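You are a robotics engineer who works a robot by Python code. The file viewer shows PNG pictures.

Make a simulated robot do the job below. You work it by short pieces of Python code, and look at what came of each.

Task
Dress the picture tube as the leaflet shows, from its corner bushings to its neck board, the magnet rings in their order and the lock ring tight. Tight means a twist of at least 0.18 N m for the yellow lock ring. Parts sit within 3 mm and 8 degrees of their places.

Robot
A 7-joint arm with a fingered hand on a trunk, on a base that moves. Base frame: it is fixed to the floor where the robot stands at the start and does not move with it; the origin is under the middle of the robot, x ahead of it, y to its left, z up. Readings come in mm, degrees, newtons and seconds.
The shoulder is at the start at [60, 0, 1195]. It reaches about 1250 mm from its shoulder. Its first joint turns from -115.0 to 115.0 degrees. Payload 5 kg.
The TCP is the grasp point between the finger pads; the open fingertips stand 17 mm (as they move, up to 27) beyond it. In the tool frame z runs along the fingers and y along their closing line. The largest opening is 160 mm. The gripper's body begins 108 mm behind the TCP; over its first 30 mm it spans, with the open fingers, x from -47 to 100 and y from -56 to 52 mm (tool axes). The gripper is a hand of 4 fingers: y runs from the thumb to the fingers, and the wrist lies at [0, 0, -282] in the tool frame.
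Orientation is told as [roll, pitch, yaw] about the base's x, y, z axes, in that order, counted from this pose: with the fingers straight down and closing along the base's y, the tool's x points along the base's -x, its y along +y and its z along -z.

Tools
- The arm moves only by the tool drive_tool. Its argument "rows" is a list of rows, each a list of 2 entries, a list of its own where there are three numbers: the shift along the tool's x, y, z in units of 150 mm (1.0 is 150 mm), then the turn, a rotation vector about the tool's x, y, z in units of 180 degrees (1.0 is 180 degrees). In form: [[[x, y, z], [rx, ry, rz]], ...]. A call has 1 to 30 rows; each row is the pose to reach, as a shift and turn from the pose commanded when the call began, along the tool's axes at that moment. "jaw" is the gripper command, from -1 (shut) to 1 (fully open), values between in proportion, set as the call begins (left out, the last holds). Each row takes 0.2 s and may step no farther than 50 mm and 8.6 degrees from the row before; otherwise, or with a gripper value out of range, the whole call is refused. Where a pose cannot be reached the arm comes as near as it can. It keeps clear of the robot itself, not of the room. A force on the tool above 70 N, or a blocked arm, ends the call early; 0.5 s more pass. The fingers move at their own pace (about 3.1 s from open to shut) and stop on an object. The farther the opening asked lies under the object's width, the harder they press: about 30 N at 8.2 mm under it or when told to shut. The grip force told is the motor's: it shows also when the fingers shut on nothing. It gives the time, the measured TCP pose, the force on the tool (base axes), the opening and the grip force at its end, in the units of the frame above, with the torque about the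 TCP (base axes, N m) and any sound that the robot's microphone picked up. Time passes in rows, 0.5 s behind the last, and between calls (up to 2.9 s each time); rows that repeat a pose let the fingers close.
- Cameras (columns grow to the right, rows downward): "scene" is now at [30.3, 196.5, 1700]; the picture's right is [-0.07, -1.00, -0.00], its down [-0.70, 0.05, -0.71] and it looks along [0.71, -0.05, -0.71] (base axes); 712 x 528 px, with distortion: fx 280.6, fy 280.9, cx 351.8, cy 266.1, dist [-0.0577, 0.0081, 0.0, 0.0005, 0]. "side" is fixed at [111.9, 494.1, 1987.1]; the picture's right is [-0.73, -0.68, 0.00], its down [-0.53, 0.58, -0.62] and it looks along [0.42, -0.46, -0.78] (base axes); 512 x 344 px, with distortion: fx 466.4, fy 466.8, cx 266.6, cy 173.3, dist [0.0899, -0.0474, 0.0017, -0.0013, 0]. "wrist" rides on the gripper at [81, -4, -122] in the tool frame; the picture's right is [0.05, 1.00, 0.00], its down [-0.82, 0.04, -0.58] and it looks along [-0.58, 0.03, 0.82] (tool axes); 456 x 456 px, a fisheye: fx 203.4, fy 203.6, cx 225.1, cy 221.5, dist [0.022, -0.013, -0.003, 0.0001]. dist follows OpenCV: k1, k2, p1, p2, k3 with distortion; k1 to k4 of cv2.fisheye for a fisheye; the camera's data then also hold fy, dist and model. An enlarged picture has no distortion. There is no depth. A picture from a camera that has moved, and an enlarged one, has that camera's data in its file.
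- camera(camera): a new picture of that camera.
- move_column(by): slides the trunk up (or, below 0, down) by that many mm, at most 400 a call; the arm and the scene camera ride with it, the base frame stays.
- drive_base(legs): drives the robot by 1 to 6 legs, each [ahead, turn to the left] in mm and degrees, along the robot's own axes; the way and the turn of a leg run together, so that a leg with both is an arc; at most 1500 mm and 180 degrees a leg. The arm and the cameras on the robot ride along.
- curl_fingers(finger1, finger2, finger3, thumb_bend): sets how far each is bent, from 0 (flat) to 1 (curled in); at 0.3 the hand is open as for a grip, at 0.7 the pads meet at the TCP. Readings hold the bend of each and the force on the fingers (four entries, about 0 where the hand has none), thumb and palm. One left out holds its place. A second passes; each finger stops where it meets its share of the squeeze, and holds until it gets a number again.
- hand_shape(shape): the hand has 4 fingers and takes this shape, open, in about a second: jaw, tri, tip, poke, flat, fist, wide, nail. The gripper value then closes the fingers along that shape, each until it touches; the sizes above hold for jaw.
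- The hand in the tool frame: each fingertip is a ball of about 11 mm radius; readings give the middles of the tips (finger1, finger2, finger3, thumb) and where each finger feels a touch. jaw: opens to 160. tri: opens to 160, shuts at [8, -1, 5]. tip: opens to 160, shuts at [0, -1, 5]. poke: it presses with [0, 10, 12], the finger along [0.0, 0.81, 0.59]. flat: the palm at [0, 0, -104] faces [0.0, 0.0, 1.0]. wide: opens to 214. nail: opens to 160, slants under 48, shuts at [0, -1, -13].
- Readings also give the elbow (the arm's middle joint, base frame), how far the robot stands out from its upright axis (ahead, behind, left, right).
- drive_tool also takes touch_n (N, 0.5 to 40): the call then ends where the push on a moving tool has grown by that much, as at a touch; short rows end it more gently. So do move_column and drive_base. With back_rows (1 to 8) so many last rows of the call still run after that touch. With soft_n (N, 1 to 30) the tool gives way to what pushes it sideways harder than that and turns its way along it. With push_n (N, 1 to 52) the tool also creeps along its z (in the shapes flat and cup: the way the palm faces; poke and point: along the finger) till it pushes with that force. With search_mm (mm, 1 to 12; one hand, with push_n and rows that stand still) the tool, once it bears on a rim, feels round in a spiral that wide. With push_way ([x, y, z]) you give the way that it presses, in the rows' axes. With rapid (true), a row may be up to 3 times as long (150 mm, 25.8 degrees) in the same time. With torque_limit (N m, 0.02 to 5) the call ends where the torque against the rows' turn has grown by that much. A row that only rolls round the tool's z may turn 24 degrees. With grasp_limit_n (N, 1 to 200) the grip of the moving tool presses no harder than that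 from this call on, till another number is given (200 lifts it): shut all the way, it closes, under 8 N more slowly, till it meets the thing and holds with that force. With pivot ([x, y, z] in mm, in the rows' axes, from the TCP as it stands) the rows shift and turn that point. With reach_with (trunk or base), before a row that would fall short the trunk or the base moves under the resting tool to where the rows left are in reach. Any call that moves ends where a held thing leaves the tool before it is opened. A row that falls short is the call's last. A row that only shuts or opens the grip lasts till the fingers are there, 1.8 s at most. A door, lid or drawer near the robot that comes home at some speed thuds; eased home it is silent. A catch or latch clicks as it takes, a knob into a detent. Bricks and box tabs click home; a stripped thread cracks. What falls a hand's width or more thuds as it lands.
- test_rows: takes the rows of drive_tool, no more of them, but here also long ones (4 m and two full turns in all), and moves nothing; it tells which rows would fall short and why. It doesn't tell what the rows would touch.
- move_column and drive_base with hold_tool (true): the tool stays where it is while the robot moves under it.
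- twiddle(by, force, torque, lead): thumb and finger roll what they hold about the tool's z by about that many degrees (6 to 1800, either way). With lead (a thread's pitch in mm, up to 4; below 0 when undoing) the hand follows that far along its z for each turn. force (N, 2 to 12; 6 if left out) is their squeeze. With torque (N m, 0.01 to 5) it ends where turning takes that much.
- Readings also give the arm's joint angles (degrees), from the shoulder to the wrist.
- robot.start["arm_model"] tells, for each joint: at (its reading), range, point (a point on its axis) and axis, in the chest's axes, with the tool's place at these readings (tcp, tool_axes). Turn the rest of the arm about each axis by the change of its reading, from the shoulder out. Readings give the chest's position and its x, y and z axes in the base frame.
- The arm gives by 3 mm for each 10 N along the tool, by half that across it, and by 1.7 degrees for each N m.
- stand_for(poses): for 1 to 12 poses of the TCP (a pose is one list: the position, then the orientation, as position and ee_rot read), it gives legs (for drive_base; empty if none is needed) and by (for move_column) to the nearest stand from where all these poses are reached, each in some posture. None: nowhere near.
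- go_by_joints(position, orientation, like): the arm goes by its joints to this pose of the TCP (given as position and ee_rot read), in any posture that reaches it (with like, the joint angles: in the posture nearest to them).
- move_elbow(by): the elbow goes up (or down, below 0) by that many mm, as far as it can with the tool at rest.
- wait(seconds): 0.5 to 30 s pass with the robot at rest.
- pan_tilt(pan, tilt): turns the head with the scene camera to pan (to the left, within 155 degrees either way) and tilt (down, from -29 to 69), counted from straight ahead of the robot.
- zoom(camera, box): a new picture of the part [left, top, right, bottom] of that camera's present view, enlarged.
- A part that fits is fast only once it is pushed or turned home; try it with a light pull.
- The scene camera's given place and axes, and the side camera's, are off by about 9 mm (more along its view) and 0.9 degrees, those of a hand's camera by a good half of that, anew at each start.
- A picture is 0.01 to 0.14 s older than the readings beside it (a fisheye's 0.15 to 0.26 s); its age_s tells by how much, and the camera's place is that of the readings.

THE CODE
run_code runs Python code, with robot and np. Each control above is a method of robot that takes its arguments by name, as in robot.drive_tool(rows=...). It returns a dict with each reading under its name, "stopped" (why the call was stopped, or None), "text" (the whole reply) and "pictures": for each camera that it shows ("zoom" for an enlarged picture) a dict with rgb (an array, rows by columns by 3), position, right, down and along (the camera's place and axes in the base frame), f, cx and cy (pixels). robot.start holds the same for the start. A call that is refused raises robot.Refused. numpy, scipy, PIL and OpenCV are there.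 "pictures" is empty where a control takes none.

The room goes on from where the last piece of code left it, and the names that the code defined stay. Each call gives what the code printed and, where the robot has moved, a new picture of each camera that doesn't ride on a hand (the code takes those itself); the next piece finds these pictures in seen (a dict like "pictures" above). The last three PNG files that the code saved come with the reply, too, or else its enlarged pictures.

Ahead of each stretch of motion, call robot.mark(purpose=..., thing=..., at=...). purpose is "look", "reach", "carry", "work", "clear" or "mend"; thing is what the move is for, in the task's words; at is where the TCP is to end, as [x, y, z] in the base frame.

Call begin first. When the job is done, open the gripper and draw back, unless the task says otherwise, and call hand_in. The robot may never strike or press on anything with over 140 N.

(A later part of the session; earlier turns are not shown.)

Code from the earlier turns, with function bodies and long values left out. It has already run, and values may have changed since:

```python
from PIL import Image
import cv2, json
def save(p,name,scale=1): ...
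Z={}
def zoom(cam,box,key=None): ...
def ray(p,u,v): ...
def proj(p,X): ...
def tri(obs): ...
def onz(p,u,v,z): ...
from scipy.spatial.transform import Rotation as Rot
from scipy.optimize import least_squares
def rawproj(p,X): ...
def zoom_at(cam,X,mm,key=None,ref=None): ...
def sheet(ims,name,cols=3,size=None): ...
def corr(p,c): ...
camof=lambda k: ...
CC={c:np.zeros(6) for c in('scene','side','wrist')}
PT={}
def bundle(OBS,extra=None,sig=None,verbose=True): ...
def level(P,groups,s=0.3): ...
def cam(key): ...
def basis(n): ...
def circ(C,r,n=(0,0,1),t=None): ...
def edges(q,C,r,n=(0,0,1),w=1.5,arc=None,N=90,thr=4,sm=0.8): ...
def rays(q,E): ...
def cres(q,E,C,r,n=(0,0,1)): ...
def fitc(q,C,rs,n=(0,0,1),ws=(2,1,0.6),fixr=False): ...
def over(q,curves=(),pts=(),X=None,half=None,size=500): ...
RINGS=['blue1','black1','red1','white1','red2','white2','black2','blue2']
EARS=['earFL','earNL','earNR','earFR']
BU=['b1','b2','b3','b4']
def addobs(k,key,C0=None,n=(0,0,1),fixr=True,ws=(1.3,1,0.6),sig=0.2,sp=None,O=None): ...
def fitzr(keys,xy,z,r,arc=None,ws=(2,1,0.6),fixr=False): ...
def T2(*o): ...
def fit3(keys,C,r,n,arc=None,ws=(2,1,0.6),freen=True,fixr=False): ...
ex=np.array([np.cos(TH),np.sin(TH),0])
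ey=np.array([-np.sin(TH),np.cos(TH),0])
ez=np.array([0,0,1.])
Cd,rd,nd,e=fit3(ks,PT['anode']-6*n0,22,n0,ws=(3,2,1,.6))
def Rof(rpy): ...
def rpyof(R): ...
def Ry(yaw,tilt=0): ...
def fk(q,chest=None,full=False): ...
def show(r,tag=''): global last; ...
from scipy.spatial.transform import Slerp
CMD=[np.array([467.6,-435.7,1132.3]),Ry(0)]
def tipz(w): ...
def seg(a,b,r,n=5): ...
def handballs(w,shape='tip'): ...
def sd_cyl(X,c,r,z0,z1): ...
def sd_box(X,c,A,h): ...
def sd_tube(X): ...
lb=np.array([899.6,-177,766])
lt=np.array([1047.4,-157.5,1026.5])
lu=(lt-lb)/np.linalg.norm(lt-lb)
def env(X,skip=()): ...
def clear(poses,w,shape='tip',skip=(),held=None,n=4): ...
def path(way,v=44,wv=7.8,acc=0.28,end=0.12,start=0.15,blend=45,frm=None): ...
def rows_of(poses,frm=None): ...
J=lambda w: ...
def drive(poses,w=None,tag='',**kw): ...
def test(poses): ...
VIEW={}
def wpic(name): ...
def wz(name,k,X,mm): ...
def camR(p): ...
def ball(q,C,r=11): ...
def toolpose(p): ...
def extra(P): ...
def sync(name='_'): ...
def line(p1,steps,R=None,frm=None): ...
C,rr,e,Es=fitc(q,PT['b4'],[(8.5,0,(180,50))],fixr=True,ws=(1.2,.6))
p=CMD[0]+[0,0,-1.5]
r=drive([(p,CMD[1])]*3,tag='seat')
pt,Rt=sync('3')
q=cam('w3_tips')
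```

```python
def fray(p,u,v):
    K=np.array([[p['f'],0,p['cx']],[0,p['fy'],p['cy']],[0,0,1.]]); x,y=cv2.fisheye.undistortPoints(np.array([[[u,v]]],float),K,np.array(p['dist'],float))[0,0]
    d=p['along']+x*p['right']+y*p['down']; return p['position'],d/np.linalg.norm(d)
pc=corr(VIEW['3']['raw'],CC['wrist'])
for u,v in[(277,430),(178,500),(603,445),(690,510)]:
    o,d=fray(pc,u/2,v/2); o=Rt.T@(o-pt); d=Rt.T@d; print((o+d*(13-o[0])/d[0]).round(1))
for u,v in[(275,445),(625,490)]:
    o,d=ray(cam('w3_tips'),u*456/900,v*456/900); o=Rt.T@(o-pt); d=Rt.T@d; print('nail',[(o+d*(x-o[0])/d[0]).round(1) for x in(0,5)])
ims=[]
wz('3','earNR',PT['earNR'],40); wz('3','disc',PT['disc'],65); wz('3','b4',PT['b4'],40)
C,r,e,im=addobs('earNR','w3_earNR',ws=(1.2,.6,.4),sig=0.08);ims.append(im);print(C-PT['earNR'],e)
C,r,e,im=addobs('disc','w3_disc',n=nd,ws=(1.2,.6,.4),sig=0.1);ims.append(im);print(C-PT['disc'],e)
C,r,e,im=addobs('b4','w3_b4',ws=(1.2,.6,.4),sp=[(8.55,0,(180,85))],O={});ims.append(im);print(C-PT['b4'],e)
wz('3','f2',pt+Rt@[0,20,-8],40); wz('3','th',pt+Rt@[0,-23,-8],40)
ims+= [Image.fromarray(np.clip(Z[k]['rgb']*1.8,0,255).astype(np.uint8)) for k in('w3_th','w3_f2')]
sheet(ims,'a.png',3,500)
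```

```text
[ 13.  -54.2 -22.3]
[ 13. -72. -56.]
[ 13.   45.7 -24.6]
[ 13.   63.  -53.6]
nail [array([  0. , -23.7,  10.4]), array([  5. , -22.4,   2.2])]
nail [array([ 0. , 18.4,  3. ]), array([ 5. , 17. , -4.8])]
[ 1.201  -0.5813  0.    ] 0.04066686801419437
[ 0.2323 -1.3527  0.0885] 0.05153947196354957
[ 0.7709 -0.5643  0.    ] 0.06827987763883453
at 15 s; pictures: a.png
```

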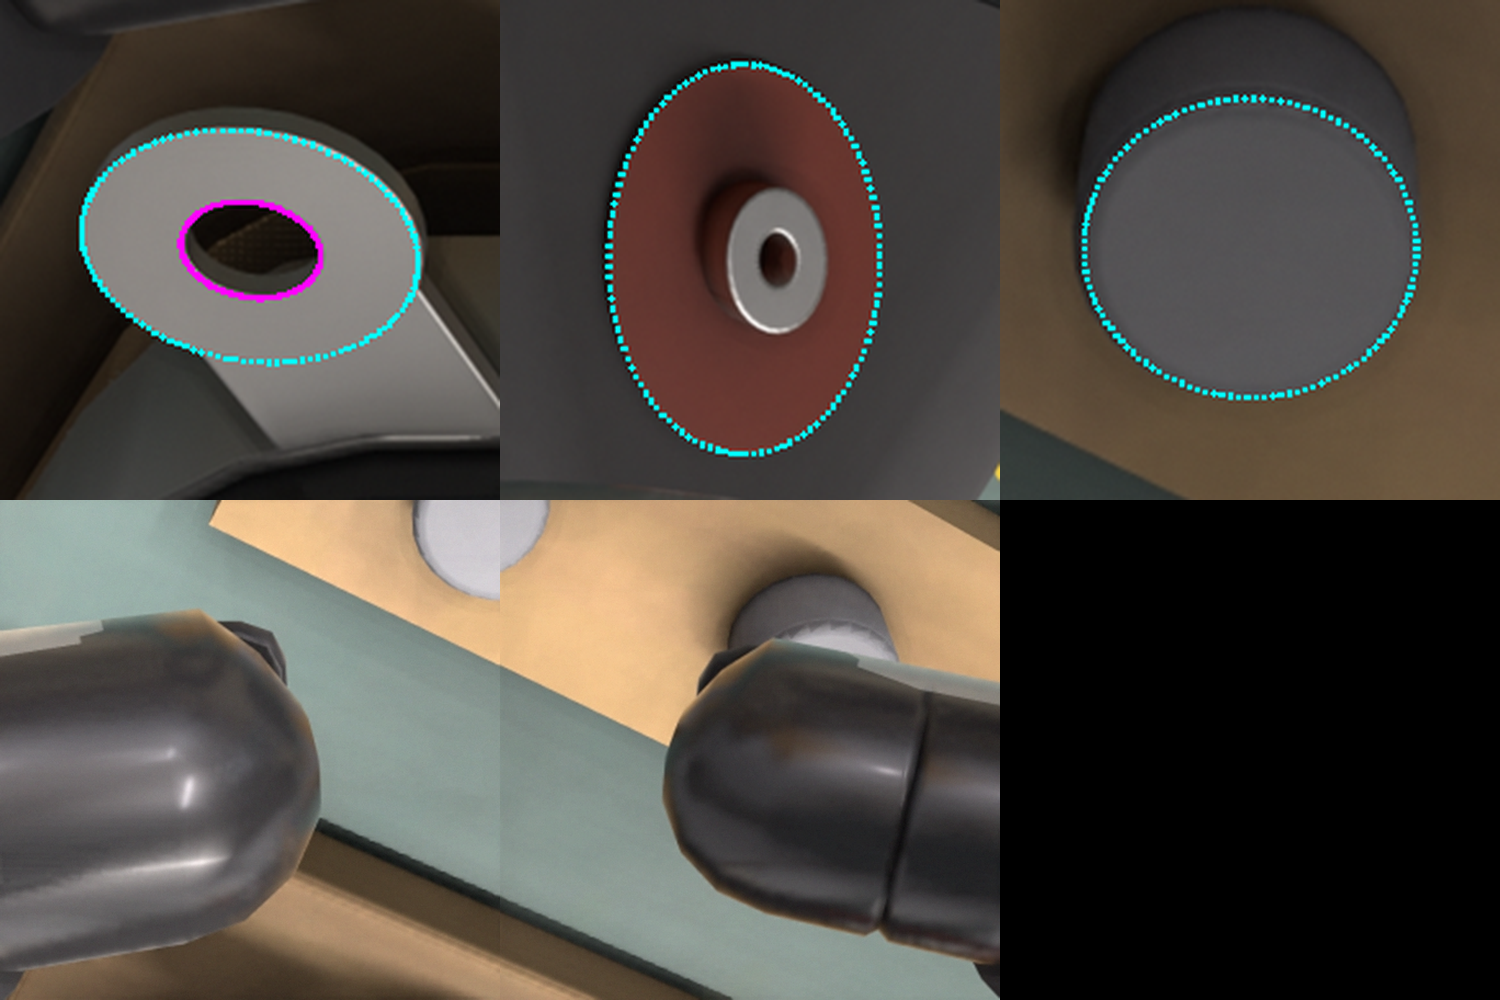

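```python
import time
def ortho(p,c,half,n,z):
    g=np.linspace(-half,half,n);X,Y=np.meshgrid(g+c[0],g+c[1]);uv=rawproj(p,np.stack([X.ravel(),Y.ravel(),np.full(X.size,z)],1)).reshape(n,n,2).astype(np.float32)
    return cv2.remap(p['rgb'],uv[...,0],uv[...,1],cv2.INTER_CUBIC)
def shift(a,b):
    a=cv2.cvtColor(a,cv2.COLOR_RGB2GRAY).astype(np.float32);b=cv2.cvtColor(b,cv2.COLOR_RGB2GRAY).astype(np.float32)
    a-=cv2.GaussianBlur(a,(0,0),6);b-=cv2.GaussianBlur(b,(0,0),6)
    cc,M=cv2.findTransformECC(a,b,np.eye(2,3,dtype=np.float32),cv2.MOTION_TRANSLATION);return M[:,2],cc
ims=[]
for c in[(420,-800),(250,-500),(700,-900),(150,-750)]:
    A=[ortho(corr(VIEW[v]['raw'],CC['wrist']),c,200,200,0) for v in '0123']; ims+=[Image.fromarray(a) for a in A]
    out=[]
    for a in [A[0],A[2],A[3]]:
        try: d,cc=shift(A[1],a); out.append(((d*2).round(1),round(cc,2)))
        except Exception as e: out.append(None)
    print(c,out)
sheet(ims,'a.png',4)
for v in '123':
    V=VIEW[v]; pf,Rf=fk(V['read']['joint angles'],V['read']['chest position']); t=toolpose(V['raw']); print(v,'cam',t[0].round(2),rpyof(t[1]).round(2),'fk',pf.round(2),rpyof(Rf).round(2),'read',V['read']['position'],V['read']['ee_rot'])
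```

```text
(420, -800) [(array([0. , 1.8], dtype=float32), 0.69), (array([5.7, 3.6], dtype=float32), 0.63), (array([2.7, 0.9], dtype=float32), 0.94)]
(250, -500) [(array([0.2, 1.7], dtype=float32), 0.66), (array([4. , 0.6], dtype=float32), 0.95), (array([ 2.2, -0.1], dtype=float32), 0.96)]
(700, -900) [(array([-1.7,  1.3], dtype=float32), 0.79), (array([4. , 1.3], dtype=float32), 0.93), (array([2.1, 0.5], dtype=float32), 0.93)]
(150, -750) [(array([11.8,  5.6], dtype=float32), 0.28), (array([9.2, 7.8], dtype=float32), 0.75), (array([ 2.3, -1.1], dtype=float32), 0.98)]
1 cam [ 542.17 -430.47  827.43] [-0.06 -0.1  34.78] fk [ 542.68 -430.67  829.23] [-0.13 -0.15 34.77] read [543.0, -429.8, 827.8] [-0.1, -0.2, 34.7]
2 cam [ 543.19 -430.65  794.15] [-0.07  0.1  35.29] fk [ 541.39 -430.73  795.3 ] [-0.06  0.18 35.22] read [542.2, -430.3, 796.1] [-0.1, 0.1, 35.1]
3 cam [ 541.72 -429.94  814.93] [ 0.17  0.2  35.29] fk [ 541.53 -429.93  816.76] [ 0.12  0.18 35.23] read [540.3, -429.0, 815.3] [0.2, 0.2, 35.3]
at 15 s; pictures: a.png
```

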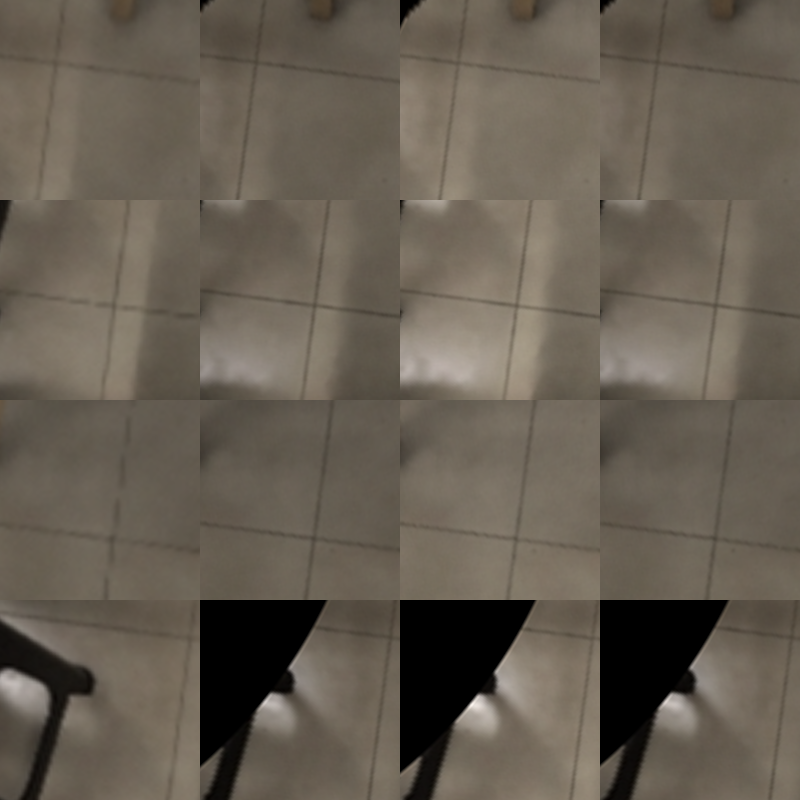

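```python
def handballs(w,shape='nail'):
    B={};h=w/2+11
    if shape=='nail' and w<=50:
        z=-13;B['pinch']=[(0,h-1,z,11),(0,-h-2,z-1,12)]
        B['fingers']=seg((0,h+8,z-5),(0,h+20,z-11),12,2)+seg((0,h+20,z-11),(0,h*.7+45,-54),13,4)+seg((0,h*.7+45,-54),(0,42,-104),14,4)+seg((0,-h-12,z-4),(0,-h-28,z-9),13,2)+seg((0,-h-28,z-9),(0,-h*.7-54,-56),14,4)+seg((0,-h*.7-54,-56),(0,-42,-104),15,4)
    else:
        z=6;m=h*0.6+38;B['pinch']=[(0,h-1,z,11),(0,-h-2,z-1,12)]
        B['fingers']=seg((0,h+7,z-12),(0,m,-45),12,3)+seg((0,m,-45),(0,42,-104),14,4)+seg((0,-h-9,z-13),(0,-m-8,-45),13,3)+seg((0,-m-8,-45),(0,-42,-104),15,4)
    if shape!='jaw': B['idle']=seg((30,120,-9),(30,42,-104),12,8)+seg((-30,120,-9),(-30,42,-104),12,8)
    else: B['idle']=[(x+s,y,zz,r) for s in(-30,30) for x,y,zz,r in B['pinch'][:1]+B['fingers'][:7]]
    B['palm']=[(x,y,zz,10) for x in np.linspace(-38,38,7) for y in np.linspace(-47,45,7) for zz in(-114,-135,-157)]
    B['cam']=[(x,y,zz,10) for x in(60,75,90) for y in(-14,6) for zz in(-118,-135)]
    B['wrist']=seg((0,0,-190),(0,0,-282),52,4)+[(-50,0,-150,14),(-50,0,-170,14)]
    return {k:np.array(v,float) for k,v in B.items()}
TAB=758.7
# the fixed obstacles were measured before the last adjustment: shift them with it
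SH=np.array([1.0,-1.3,-1.7])
_env=env
def mkcyl():
    N=PT['neck top']; C={'neck':(N,14.5,885,1013),'spigot':(N,7.4,1013,1027),'cone':(N,30,880,891),'cone2':(N,24,880,908),
 'yoke':(PT['yoke'],28,TAB,825),'yokeb':(PT['yoke'],48,TAB,788),'sleeve':(PT['sleeve'],18,TAB,802),'sleeveb':(PT['sleeve'],25,TAB,764),'yellow':(PT['yellow'],26,TAB,770),'clamp':(PT['clamp'],21.5,TAB,770),
 'rubber':(PT['rubber'],46,TAB,767),'bcap':(PT['bcap'],24,TAB,773),'redcap':(PT['redcap'],9,TAB,782.7),'redcapb':(PT['redcap'],20,TAB,767),'board':(PT['board'],41,TAB,773),'plug':([707,69],16,TAB,769),'plug2':([704,94],14,TAB,769)}
    for k in BU: C[k]=(PT[k],9,TAB,782.6)
    for k in EARS: C[k]=(PT[k],12,807,810)
    for k in RINGS:
        C[k]=(PT[k],26,TAB,778.2)
        if 'white' not in k:
            for sgn in(1,-1): C[k+'tab%d'%sgn]=(PT[k]+sgn*30*ey,6,775,778.2)
    return C
CYL=mkcyl()
def env(X,skip=()):
    Y=X-SH
    D={'table':X[:,2]-TAB,'tube':sd_tube(X+[0,0,1.7]),'tubeboard':sd_box(X,np.array([*PT['neck top'][:2],764.3]),[ex,ey,ez],[100,125,6]),
     'holder':sd_box(Y,np.array([533,-363,767]),[ex,ey,ez],[20,92,6.6]),'ringboard':sd_box(Y,np.array([541.3,-17.5,763]),[ex,ey,ez],[73,149,3.7]),
     'leaflet':sd_box(Y,(lb+lt)/2,[lu,ey,np.cross(lu,ey)],[152,210,2]),'monitor':sd_box(Y,np.array([879,213,873])+ex*82+ey*100,[ex,ey,ez],[84,103,113]),
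     'wall':(np.array([1090,136,0])-Y)@ex}
    for k,c in CYL.items(): D[k]=sd_cyl(X,*c)
    return {k:v for k,v in D.items() if not any(k.startswith(s) for s in skip)}
_clear=clear
def clear(poses,w,shape='nail',**kw): return _clear(poses,w,shape,**kw)
for y in(35,45,55): print(y,clear((np.array([*PT['b4'][:2],774]),Ry(y)),28,skip=['b4'],n=5))
for e,y in [('earNR',45),('earNR',58),('earFR',-25),('earFR',-40),('earNL',-25),('earNL',-40),('earFL',45),('earFL',58)]:
    print(e,y,clear((np.array([*PT[e][:2],812]),Ry(y)),28,n=4))
```

```text
35 [(2.3, 'idle', 'holder', 0), (3.8, 'fingers', 'b3', 0), (4.1, 'pinch', 'holder', 0), (6.6, 'pinch', 'b3', 0), (8.1, 'fingers', 'holder', 0)]
45 [(4.1, 'pinch', 'holder', 0), (7.1, 'fingers', 'holder', 0), (8.6, 'fingers', 'b3', 0), (10.1, 'pinch', 'b3', 0), (12.3, 'idle', 'table', 0)]
55 [(4.1, 'pinch', 'holder', 0), (7.3, 'fingers', 'holder', 0), (12.3, 'idle', 'table', 0), (13.9, 'fingers', 'b3', 0), (14.1, 'pinch', 'b3', 0)]
earNR 45 [(8.2, 'pinch', 'earNR', 0), (13.4, 'pinch', 'tube', 0), (17.0, 'fingers', 'earNR', 0), (17.0, 'fingers', 'tube', 0)]
earNR 58 [(8.2, 'pinch', 'earNR', 0), (14.0, 'pinch', 'tube', 0), (17.0, 'fingers', 'earNR', 0), (17.6, 'fingers', 'tube', 0)]
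earFR -25 [(8.2, 'pinch', 'earFR', 0), (11.5, 'pinch', 'tube', 0), (14.7, 'fingers', 'tube', 0), (17.0, 'fingers', 'earFR', 0)]
earFR -40 [(8.2, 'pinch', 'earFR', 0), (15.0, 'pinch', 'tube', 0), (17.0, 'fingers', 'earFR', 0), (19.0, 'fingers', 'tube', 0)]
earNL -25 [(8.2, 'pinch', 'earNL', 0), (11.4, 'pinch', 'tube', 0), (14.4, 'fingers', 'tube', 0), (17.0, 'fingers', 'earNL', 0)]
earNL -40 [(8.2, 'pinch', 'earNL', 0), (14.5, 'pinch', 'tube', 0), (17.0, 'fingers', 'earNL', 0), (18.5, 'fingers', 'tube', 0)]
earFL 45 [(8.2, 'pinch', 'earFL', 0), (13.4, 'pinch', 'tube', 0), (16.9, 'fingers', 'tube', 0), (17.0, 'fingers', 'earFL', 0)]
earFL 58 [(8.2, 'pinch', 'earFL', 0), (13.5, 'pinch', 'tube', 0), (17.0, 'fingers', 'earFL', 0), (17.3, 'fingers', 'tube', 0)]
at 15 s; pictures: none, as the robot has not moved
```

```python
robot.mark(purpose='reach',thing='corner bushing',at=[542,-431,774])
Rg=Ry(45); b=np.array([543.3,-432.9,0]); pg=b-Rg@[0.0,-2.0,0]
ps=path([(pg+[0,0,795],Rg),(pg+[0,0,778],Rg)],v=10,wv=4,blend=6); drive(ps,tag='down')
r=drive([(CMD[0],CMD[1])]*4,tag='stand',push_n=3)
pt,Rt=sync('4'); wz('4','b4',pt+Rt@[0,-2,-8],60); q=cam('w4_b4')
C,rr,e,Es=fitc(q,PT['b4'],[(8.5,0,(180,50))],fixr=True,ws=(1.2,.6)); print(C,PT['b4'],Rt.T@(C-pt))
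over(q,[circ(C,8.5)],size=800).save('a.png')
```

```text
down t 17.6 pos [541.6, -431.1, 778.9] rot [0.2, 0.0, 44.8] F [-0.4, 0.4, -0.1] T [-0.02, 0.02, 0.01] w 28.6 gf 0.0 ff [0.0, 0.0, 0.0, 0.0, 0.1, 0.0] stop None
    joints allow a turn about the tool's z of: [360.0, -50.0]
   read-cmd [-0.3  0.4  0.9] [ 0.14  0.14 -0.2 ] tips [0.1, 24.9, -12.6] [-0.2, -26.6, -13.5] q [59.7, 55.4, 23.3, 104.0, -41.3, 29.5, -143.5] chest [0.1, -0.9, 1195.8]
stand t 18.6 pos [542.4, -431.3, 775.5] rot [0.2, 0.0, 44.8] F [1.1, 0.4, 0.3] T [0.03, 0.03, 0.01] w 28.6 gf 0.0 ff [0.0, 0.0, 0.0, 0.0, 0.0, 0.0] stop None
    mean force: [0.03, 0.01, -0.2]
    joints allow a turn about the tool's z of: [360.0, -50.0]
   read-cmd [ 0.5  0.2 -2.5] [ 0.14  0.14 -0.2 ] tips [0.1, 24.9, -12.6] [-0.2, -26.6, -13.5] q [59.5, 55.7, 23.1, 103.8, -41.4, 29.2, -143.4] chest [0.2, -1.0, 1195.8]
   true [ 542.08 -432.37  775.52] [ 0.12 -0.01 45.  ] true-cmd [ 0.19 -0.89 -2.48]
[ 543.293  -433.3495  782.2502] [ 542.5649 -432.322   782.2502] [-0.1667 -1.535  -6.7295]
at 19 s; pictures: scene, side, a.png
```

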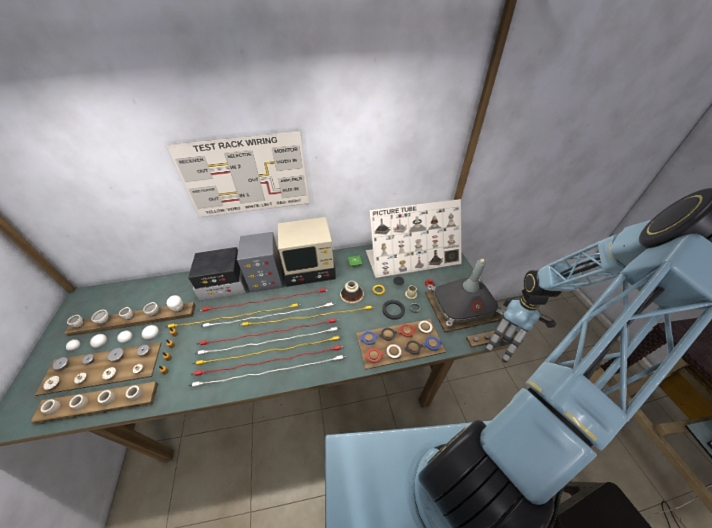

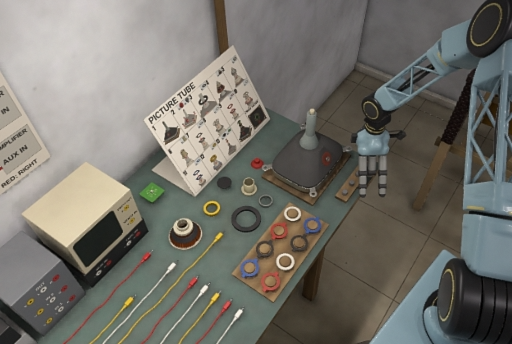

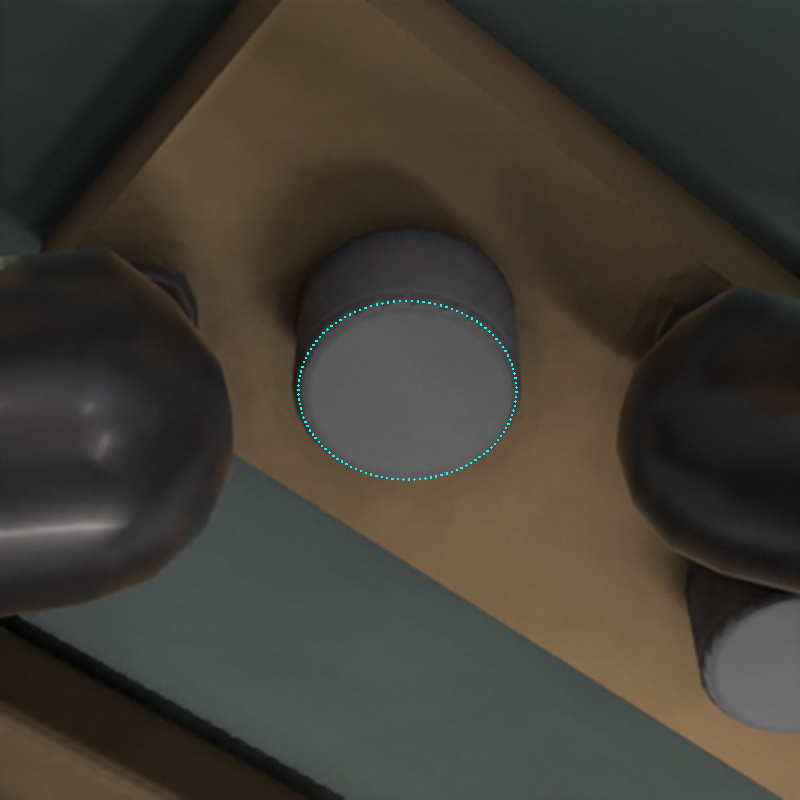

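```python
p=CMD[0]+CMD[1]@[0,-0.7,2.0]
r=drive([(p,CMD[1])]*6,tag='stand',push_n=3)
pt,Rt=sync('4'); wz('4','b4',pt+Rt@[0,-2,-8],60); q=cam('w4_b4')
C,rr,e,Es=fitc(q,PT['b4'],[(8.5,0,(180,50))],fixr=True,ws=(1.2,.6)); print(C,PT['b4'],Rt.T@(C-pt))
over(q,[circ(C,8.5)],size=800).save('a.png')
```

```text
stand t 20.0 pos [541.9, -431.2, 771.1] rot [0.1, 0.0, 44.8] F [-0.6, -0.2, 3.7] T [0.01, 0.0, -0.01] w 29.3 gf 0.0 ff [0.0, 2.0, 0.0, 0.0, 1.1, 0.0] stop None
    mean force: [0.05, 0.16, 2.0]
    touch: [-, [-0.5, 18.7, -2.6], -, [0.3, -26.9, -1.8]]
    joints allow a turn about the tool's z of: [360.0, -50.0]
   read-cmd [-0.7  1.7 -2.4] [-0.02 -0.01 -0.2 ] tips [0.1, 24.9, -12.6] [-0.2, -26.6, -13.5] q [59.3, 56.2, 22.8, 103.5, -41.6, 29.0, -143.2] chest [-0.1, -0.8, 1195.8]
   true [ 542.81 -432.01  770.47] [ 0.07  0.03 44.99] true-cmd [ 0.23  0.86 -3.05]
[ 543.4338 -432.2369  782.2502] [ 542.5649 -432.322   782.2502] [ -0.2755  -0.5914 -11.7826]
at 20 s; pictures: scene, side, a.png
```

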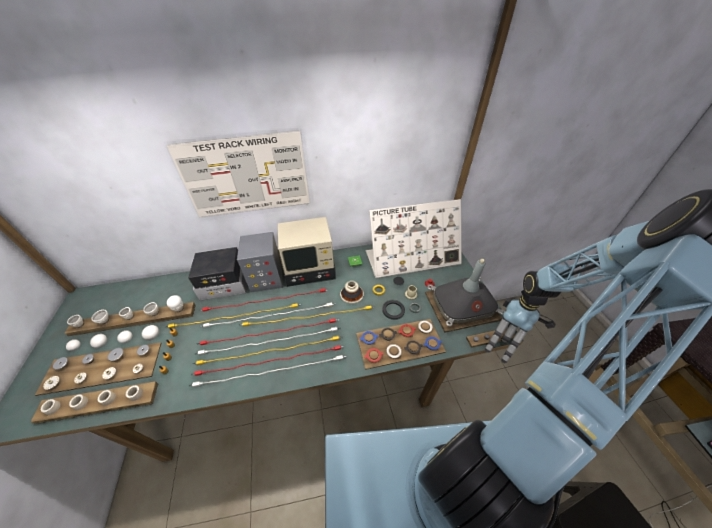

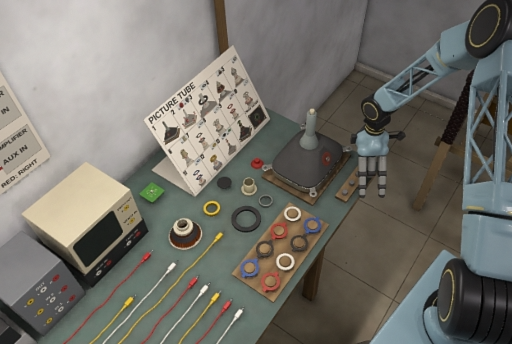

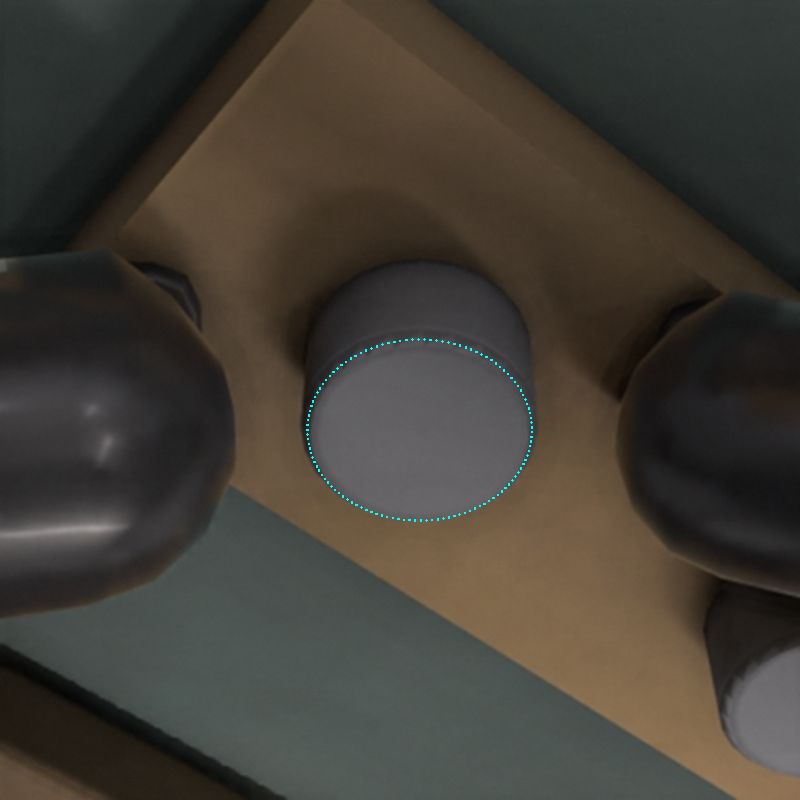

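```python
r=drive([(CMD[0],CMD[1])]*5,w=0,tag='shut',push_n=3,grasp_limit_n=5)
pt,Rt=sync('4'); wz('4','b4',pt+Rt@[0,-2,-8],60); q=cam('w4_b4')
over(q,[],size=800).save('a.png')
```

```text
shut t 21.5 pos [542.1, -431.5, 770.7] rot [0.1, 0.0, 44.8] F [1.0, -0.4, 2.3] T [0.0, -0.02, 0.02] w 15.2 gf 5.0 ff [0.1, 3.1, 0.0, 0.1, 5.2, 0.0] stop None
    mean force: [0.34, -0.27, 2.76]
    touch: [-, [0.3, 7.6, -12.1], -, [0.1, -14.6, -7.8]]
    joints allow a turn about the tool's z of: [360.0, -50.0]
   read-cmd [-0.7  0.5  0.2] [ 0.04  0.   -0.19] tips [-0.2, 16.2, -13.1] [0.3, -20.8, -13.7] q [59.3, 56.2, 22.8, 103.5, -41.7, 28.9, -143.2] chest [-0.0, -0.9, 1195.8]
   true [ 543.01 -432.28  770.08] [ 0.01  0.02 44.99] true-cmd [ 0.2  -0.27 -0.39]
at 22 s; pictures: scene, side, a.png
```

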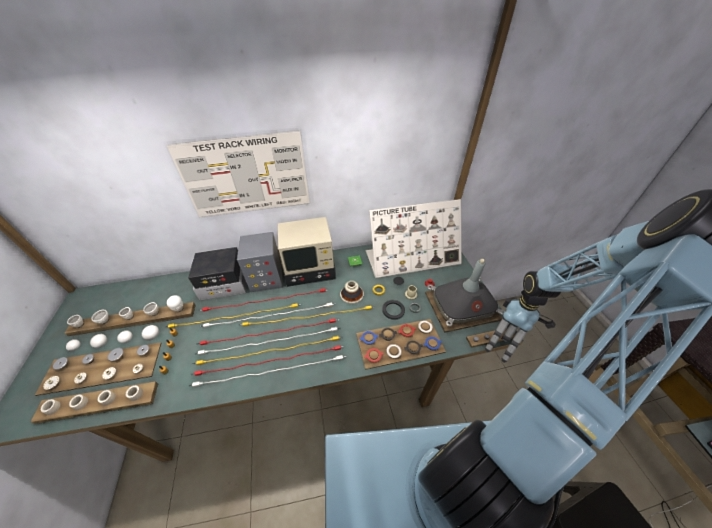

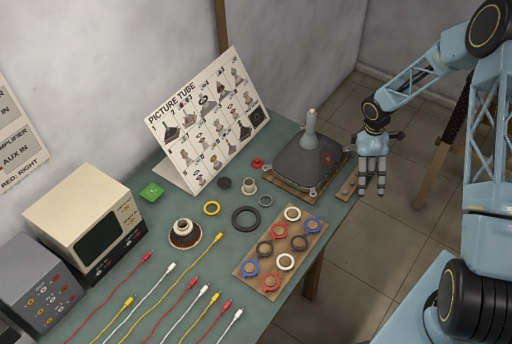

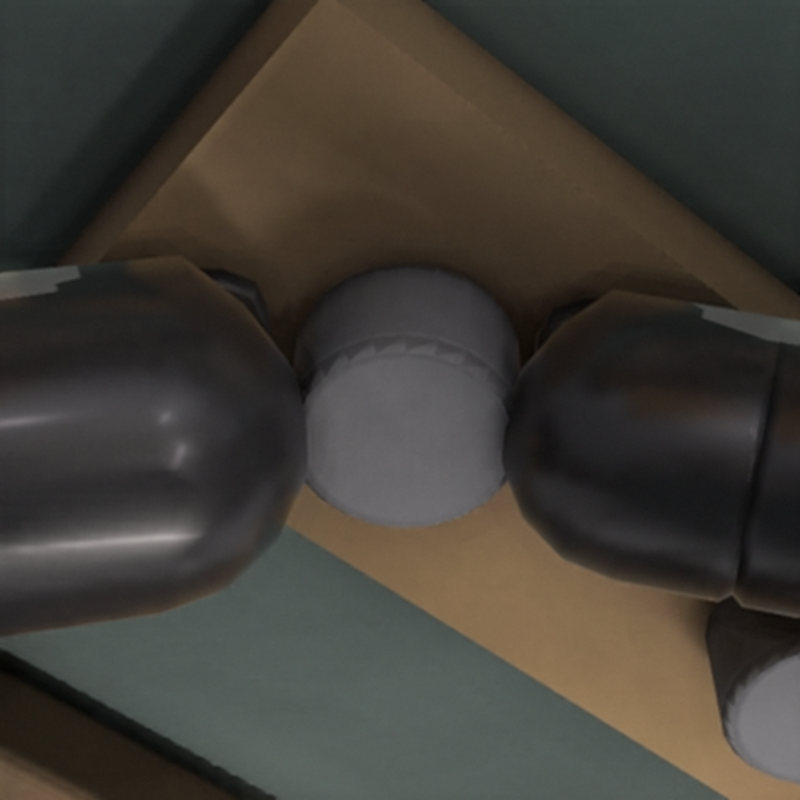

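```python
robot.mark(purpose='carry',thing='corner bushing',at=[611,-430,808])
E=PT['earNR']+[0.9,-0.6,0]; tgt=E-Rg@[-0.3,-1.5,0]; tgt[2]=829
ps=line(CMD[0]+[0,0,19],[4,7,8])
ps+=path([(ps[-1][0]+[0,0,50],Rg),(tgt+[0,0,12],Rg),(tgt,Rg)],v=25,start=0.45,blend=22,frm=ps[-1],acc=0.25)
print(len(ps),clear(ps[2:],18,skip=['b4'],held=[(0,-2,5,5),(0,-2,-6,9)]))
drive(ps,tag='over ear')
pt,Rt=sync('5'); wz('5','all',pt+Rt@[0,-2,5],70); q=cam('w5_all')
over(q,[circ(PT['earNR'],11.8),circ(PT['earNR'],4.9),circ(pt+Rt@[-.3,-1.5,-12],8.5)],size=900).save('a.png')
def fixed(c,X,mm,key):
    return zoom_at(c,X,mm,key,corr(robot.camera(camera=c)['pictures'][c],CC[c]))
a=fixed('side',pt,70,'d5'); b=fixed('scene',pt,70,'s5'); sheet([a,b],'b.png',2,750)
```

```text
11 [(7.2, 'held', 'holder', 0), (9.0, 'held', 'earNR', 8), (17.8, 'held', 'tube', 8), (19.0, 'fingers', 'b3', 0)]
over ear t 24.2 pos [610.7, -429.4, 829.1] rot [-0.5, 0.1, 45.0] F [0.3, 0.4, 0.2] T [-0.02, 0.0, 0.02] w 13.5 gf 5.0 ff [0.0, 3.8, 0.0, 0.0, 3.4, 0.1] stop None
    touch: [-, [0.2, 7.8, -11.6], -, [-0.1, -10.0, -12.0]]
    joints allow a turn about the tool's z of: [360.0, -40.0]
   read-cmd [-1.   1.5  0.1] [-0.42 -0.28  0.  ] tips [0.2, 16.1, -11.6] [0.3, -20.8, -13.7] q [57.3, 54.5, 27.2, 97.0, -37.9, 37.6, -144.1] chest [0.1, -0.9, 1195.8]
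   true [ 611.56 -430.29  827.09] [-0.35  0.07 45.  ] true-cmd [-0.15  0.59 -1.91]
at 24 s; pictures: scene, side, a.png, b.png
```

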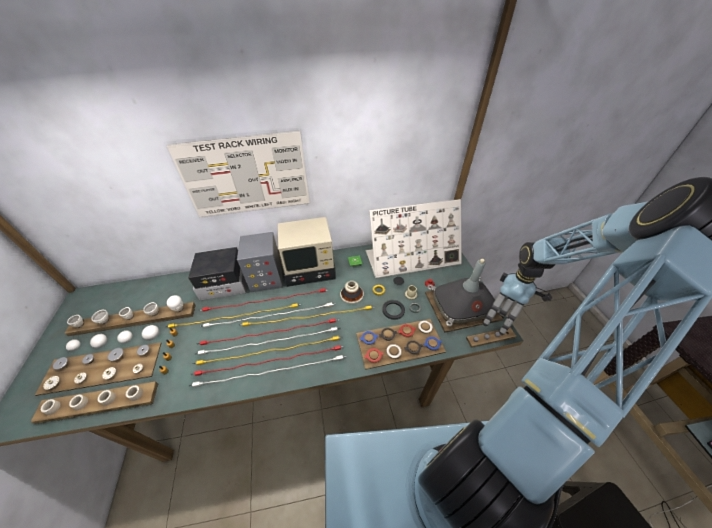

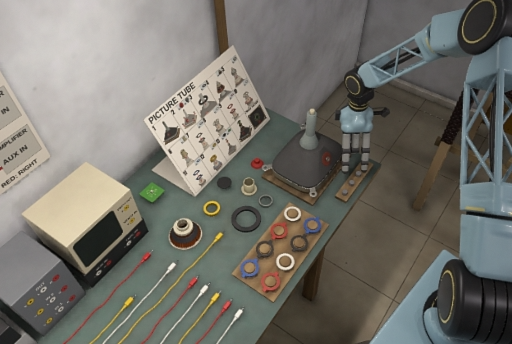

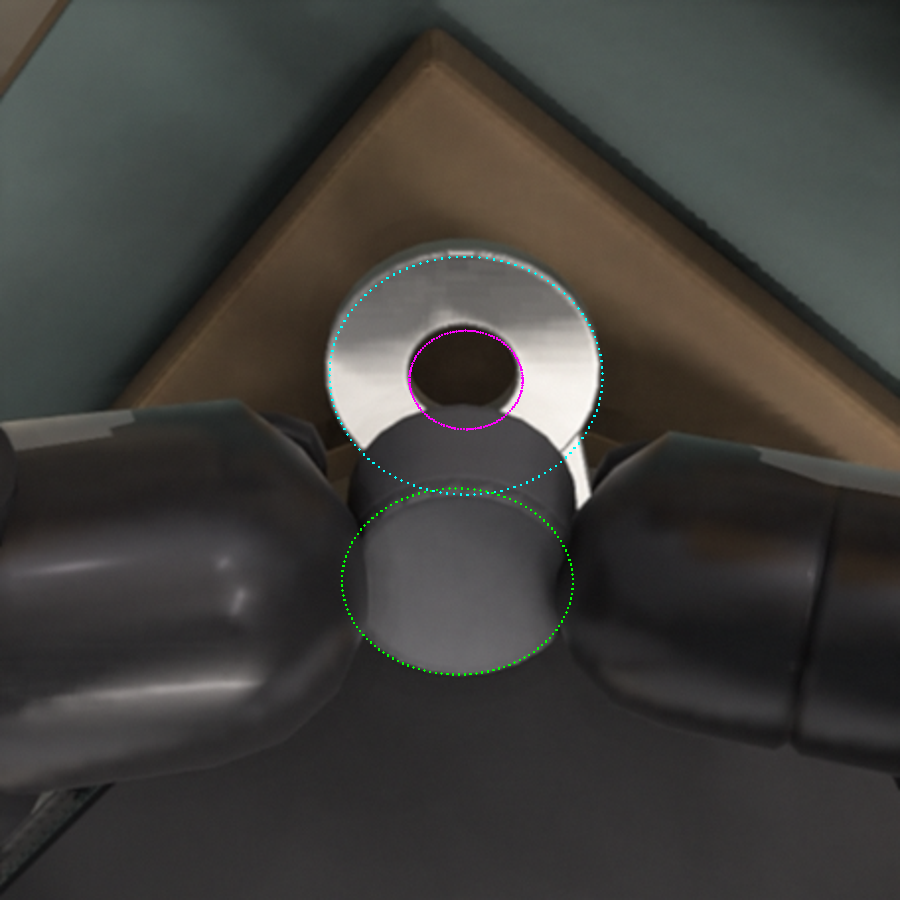

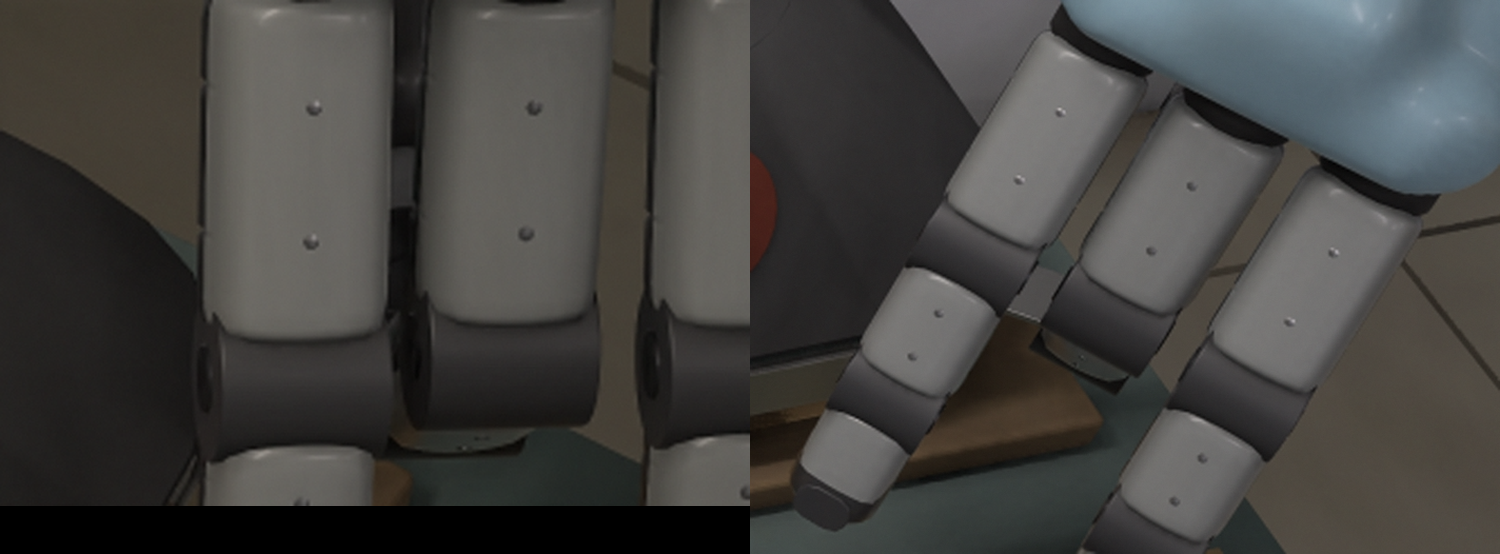

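```python
def fitpart(qs,C,n,rims,ws=(1.2,.7,.4),prior=None,sn=None):
    """rims [(r,dz,arc)] about the axis n through C; C and the tilt are free; prior=(C0,sigma3,axes)"""
    C=np.array(C,float);n=np.array(n,float)/np.linalg.norm(n);n0=n.copy()
    qs=[cam(k) if isinstance(k,str) else k for k in qs]
    for w in ws:
        Es=[(q,r,dz,edges(q,C+n*dz,r,n,w,arc,N=50)) for q in qs for r,dz,arc in rims]; a,b,_=basis(n)
        def nn(x): m=n+(a*x[3]+b*x[4])/20; return m/np.linalg.norm(m)
        def f(x):
            o=[cres(q,E,C+x[:3]+nn(x)*dz,r,nn(x)) for q,r,dz,E in Es if len(E)]+[x*0.01]
            if prior is not None: o.append(0.3*(np.array(prior[2]).T@(C+x[:3]-prior[0]))/prior[1])
            if sn: o.append(0.3*(nn(x)-n0)/np.radians(sn))
            return np.concatenate(o)
        s=least_squares(f,np.zeros(5),loss='soft_l1',f_scale=0.1)
        s=least_squares(f,s.x,loss='cauchy',f_scale=0.15)
        C=C+s.x[:3];n=nn(s.x)
    return C,n,float(np.median(np.abs(s.fun)))
def partover(q,C,n,rims,half,size=600,more=()): return over(q,[circ(C+n*dz,r,n) for r,dz,_ in rims]+list(more),[],C,half,size)
BR=[(8.55,0,(180,50)),(9.0,-10,(0,65))]
q=cam('w4_b4'); p4,R4=VIEW['4']['tool']
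C,n,e=fitpart([q],[543.4,-432.3,782.25],ez,BR,prior=(np.array([543.4,-432.3,782.25]),np.array([9,9,.05]),np.eye(3))); print('in holder',R4.T@(C-p4),n,e); im0=partover(q,C,n,BR,20)
wz('5','z',pt+Rt@[0,-2,2],45); q=cam('w5_z')
C,n,e=fitpart([q],pt+Rt@[-.3,-1.5,-12],ez,BR,prior=(pt+Rt@[-.3,-1.5,-12],np.array([.3,9,.5]),Rt)); print('held',Rt.T@(C-pt),Rt.T@n,n,e)
Ce,rr,e,_=fitc(q,PT['earNR'],[(4.75,0,(0,80)),(11.75,0,(0,100))],ws=(1,.5,.3)); print('ear',Ce,rr,e,Ce-PT['earNR'])
print('peg tip - hole',(C-n*17-Ce), 'head bottom - hole',C-n*10-Ce)
sheet([im0,partover(q,C,n,BR,20,more=[circ(Ce,rr[0]),circ(Ce,rr[1])])],'a.png',2)
```

```text
in holder [ -0.2052  -2.2517 -12.1744] [ 0.036 -0.129  0.991] 0.047628502017976845
held [  1.0678  -1.1983 -13.5416] [ 0.0172  0.0063 -0.9998] [-0.0201 -0.0026  0.9998] 0.02075335973735093
ear [ 611.8539 -431.733   809.968 ] [np.float64(4.847723174978225), np.float64(11.758747739853419)] 0.040447735643986835 [-0.2319 -0.6107  0.    ]
peg tip - hole [ 0.0957 -0.0432 13.6715] head bottom - hole [-0.0449 -0.0612 20.6701]
at 24 s; pictures: a.png
```

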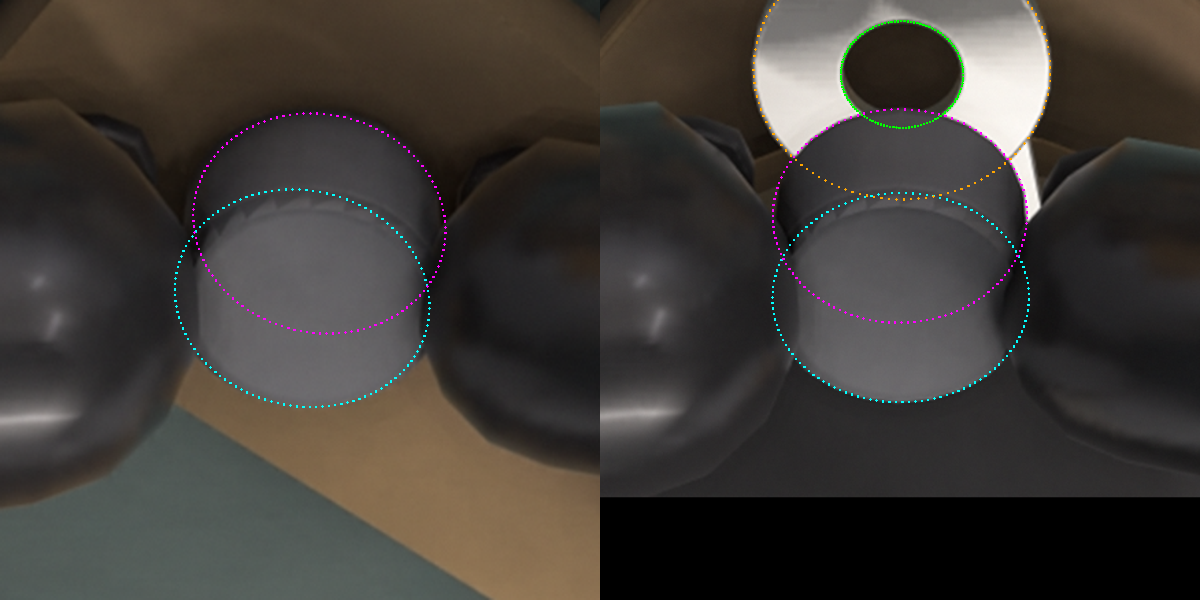

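```python
def down(total,dxy=(0,0,0),fast=0,step=1.5,R=None,axis=None,fs=4.5):
    """rows along axis (default: down); the sideways correction is made in the first rows"""
    ax=-ez if axis is None else np.array(axis); R=CMD[1] if R is None else R; p0=CMD[0].copy()
    nf=int(np.ceil(fast/fs)); d=list(np.linspace(0,fast,nf+1)[1:])+list(np.arange(fast+step,total+step/2,step)); sl=Slerp([0,1],Rot.from_matrix([CMD[1],R]))
    return [(p0+ax*x+np.array(dxy)*min(1,(i+1)/2),sl(min(1,(i+1)/2)).as_matrix()) for i,x in enumerate(d)]
r=drive(down(22,Rt@[0.7,0,0],fast=9,R=Ry(45)),tag='insert',touch_n=3)
pt,Rt=sync('6'); wz('6','z',pt+Rt@[0,-2,-3],50); q=cam('w6_z')
over(q,[circ(PT['earNR'],11.8),circ(PT['earNR']+[0,0,10],8.6)],size=800).save('a.png')
```

```text
insert t 26.4 pos [611.0, -430.9, 815.2] rot [0.3, 0.0, 45.0] F [1.5, -1.1, 0.3] T [-0.02, 0.01, 0.01] w 13.6 gf 5.3 ff [0.1, 3.8, 0.1, 0.1, 4.1, 0.0] stop stopped in row 8: the force on the tool changed by as much as was asked; the commanded pose now lies on the row's line, as far along as the tool got
    touch: [-, [-0.3, 6.9, -12.3], -, [-0.1, -9.9, -11.6]]
    joints allow a turn about the tool's z of: [360.0, -40.0]
    stopped in row 8: the force on the tool changed by as much as was asked; the commanded pose now lies on the row's line, as far along as the tool got
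   read-cmd [-0.1 -0.1 10.6] [ 0.21  0.21 -0.  ] tips [0.2, 16.1, -11.6] [0.3, -20.8, -13.7] q [57.2, 56.2, 27.0, 95.9, -37.9, 37.7, -144.5] chest [0.1, -0.9, 1195.8]
   true [ 611.66 -432.43  812.65] [ 0.34  0.05 44.9 ] true-cmd [ 0.6  -1.65  8.07]
at 26 s; pictures: scene, side, a.png
```

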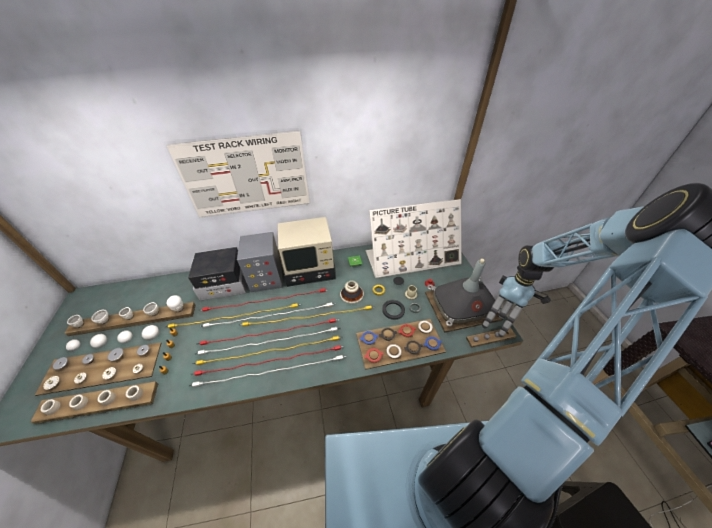

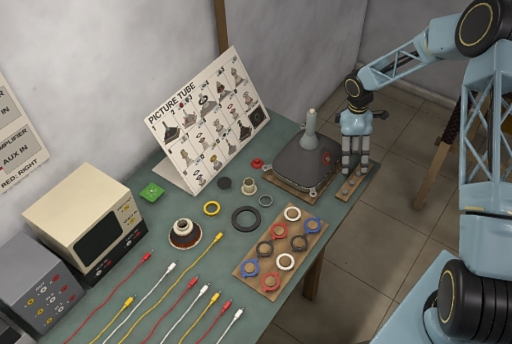

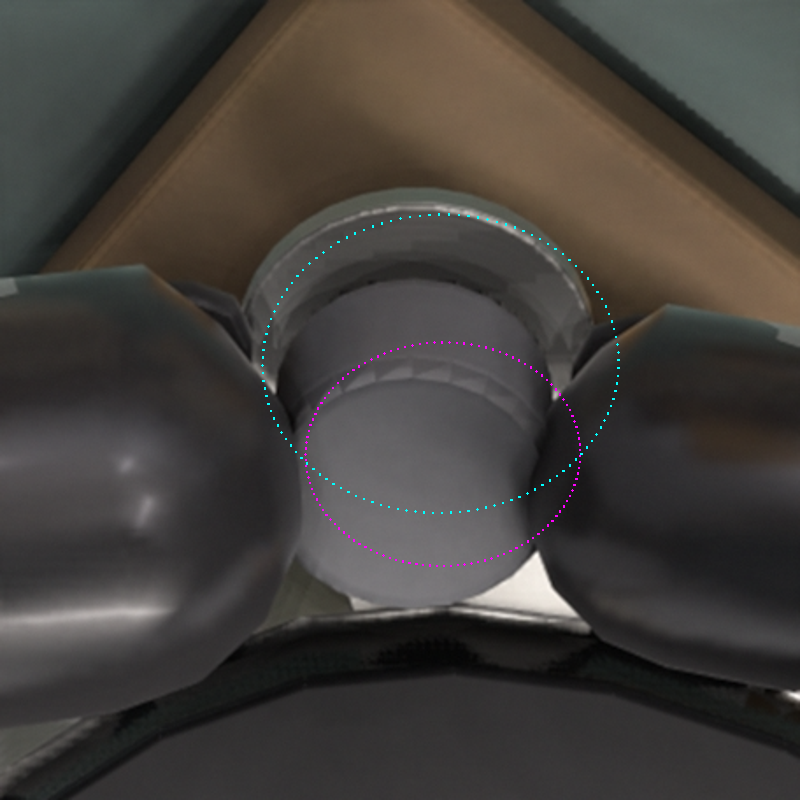

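```python
BR=[(8.7,0,(180,45)),(9.1,-10,(0,65))]
Ce,rr,e,_=fitc(q,PT['earNR']+Rt@[0.6,-1.4,0],[(11.85,-2.0,(0,60))],ws=(1,.5,.3)); print('ear',Ce,rr,e,Ce-PT['earNR'])
C,n,e=fitpart([q],pt+Rt@[-.2,-1.3,-12],ez,BR,prior=(pt+Rt@[-.2,-1.3,-12],np.array([.2,9,.3]),Rt)); print('held',Rt.T@(C-pt),Rt.T@n,n,e)
print('peg tip - hole (tool)',Rt.T@(C-n*16-Ce))
partover(q,C,n,BR,20,800,more=[circ(Ce-[0,0,2],rr[0])]).save('a.png')
q5=cam('w5_z'); Ce5,rr5,e,_=fitc(q5,PT['earNR'],[(4.8,0,(0,80)),(11.75,0,(0,100))],ws=(1,.5,.3))
Z['tmp']=Z['w5_z']; print([fitzr(['w5_z'],Ce5,z,r,(0,60),ws=(.5,.3)) for z,r in[(808,11.9)]])
```

```text
ear [ 612.5315 -434.2412  809.9602] [np.float64(10.460429518659302)] 0.05766361414749522 [ 0.4457 -3.119  -0.0078]
held [  3.8987  -1.5107 -16.1916] [ 0.2835 -0.0284 -0.9586] [-0.1761 -0.2237  0.9586] 0.07521299188327499
peg tip - hole (tool) [-1.2998  0.8576 -3.5362]
[(np.float64(807.9100423023013), np.float64(11.833170806256687))]
at 26 s; pictures: a.png
```

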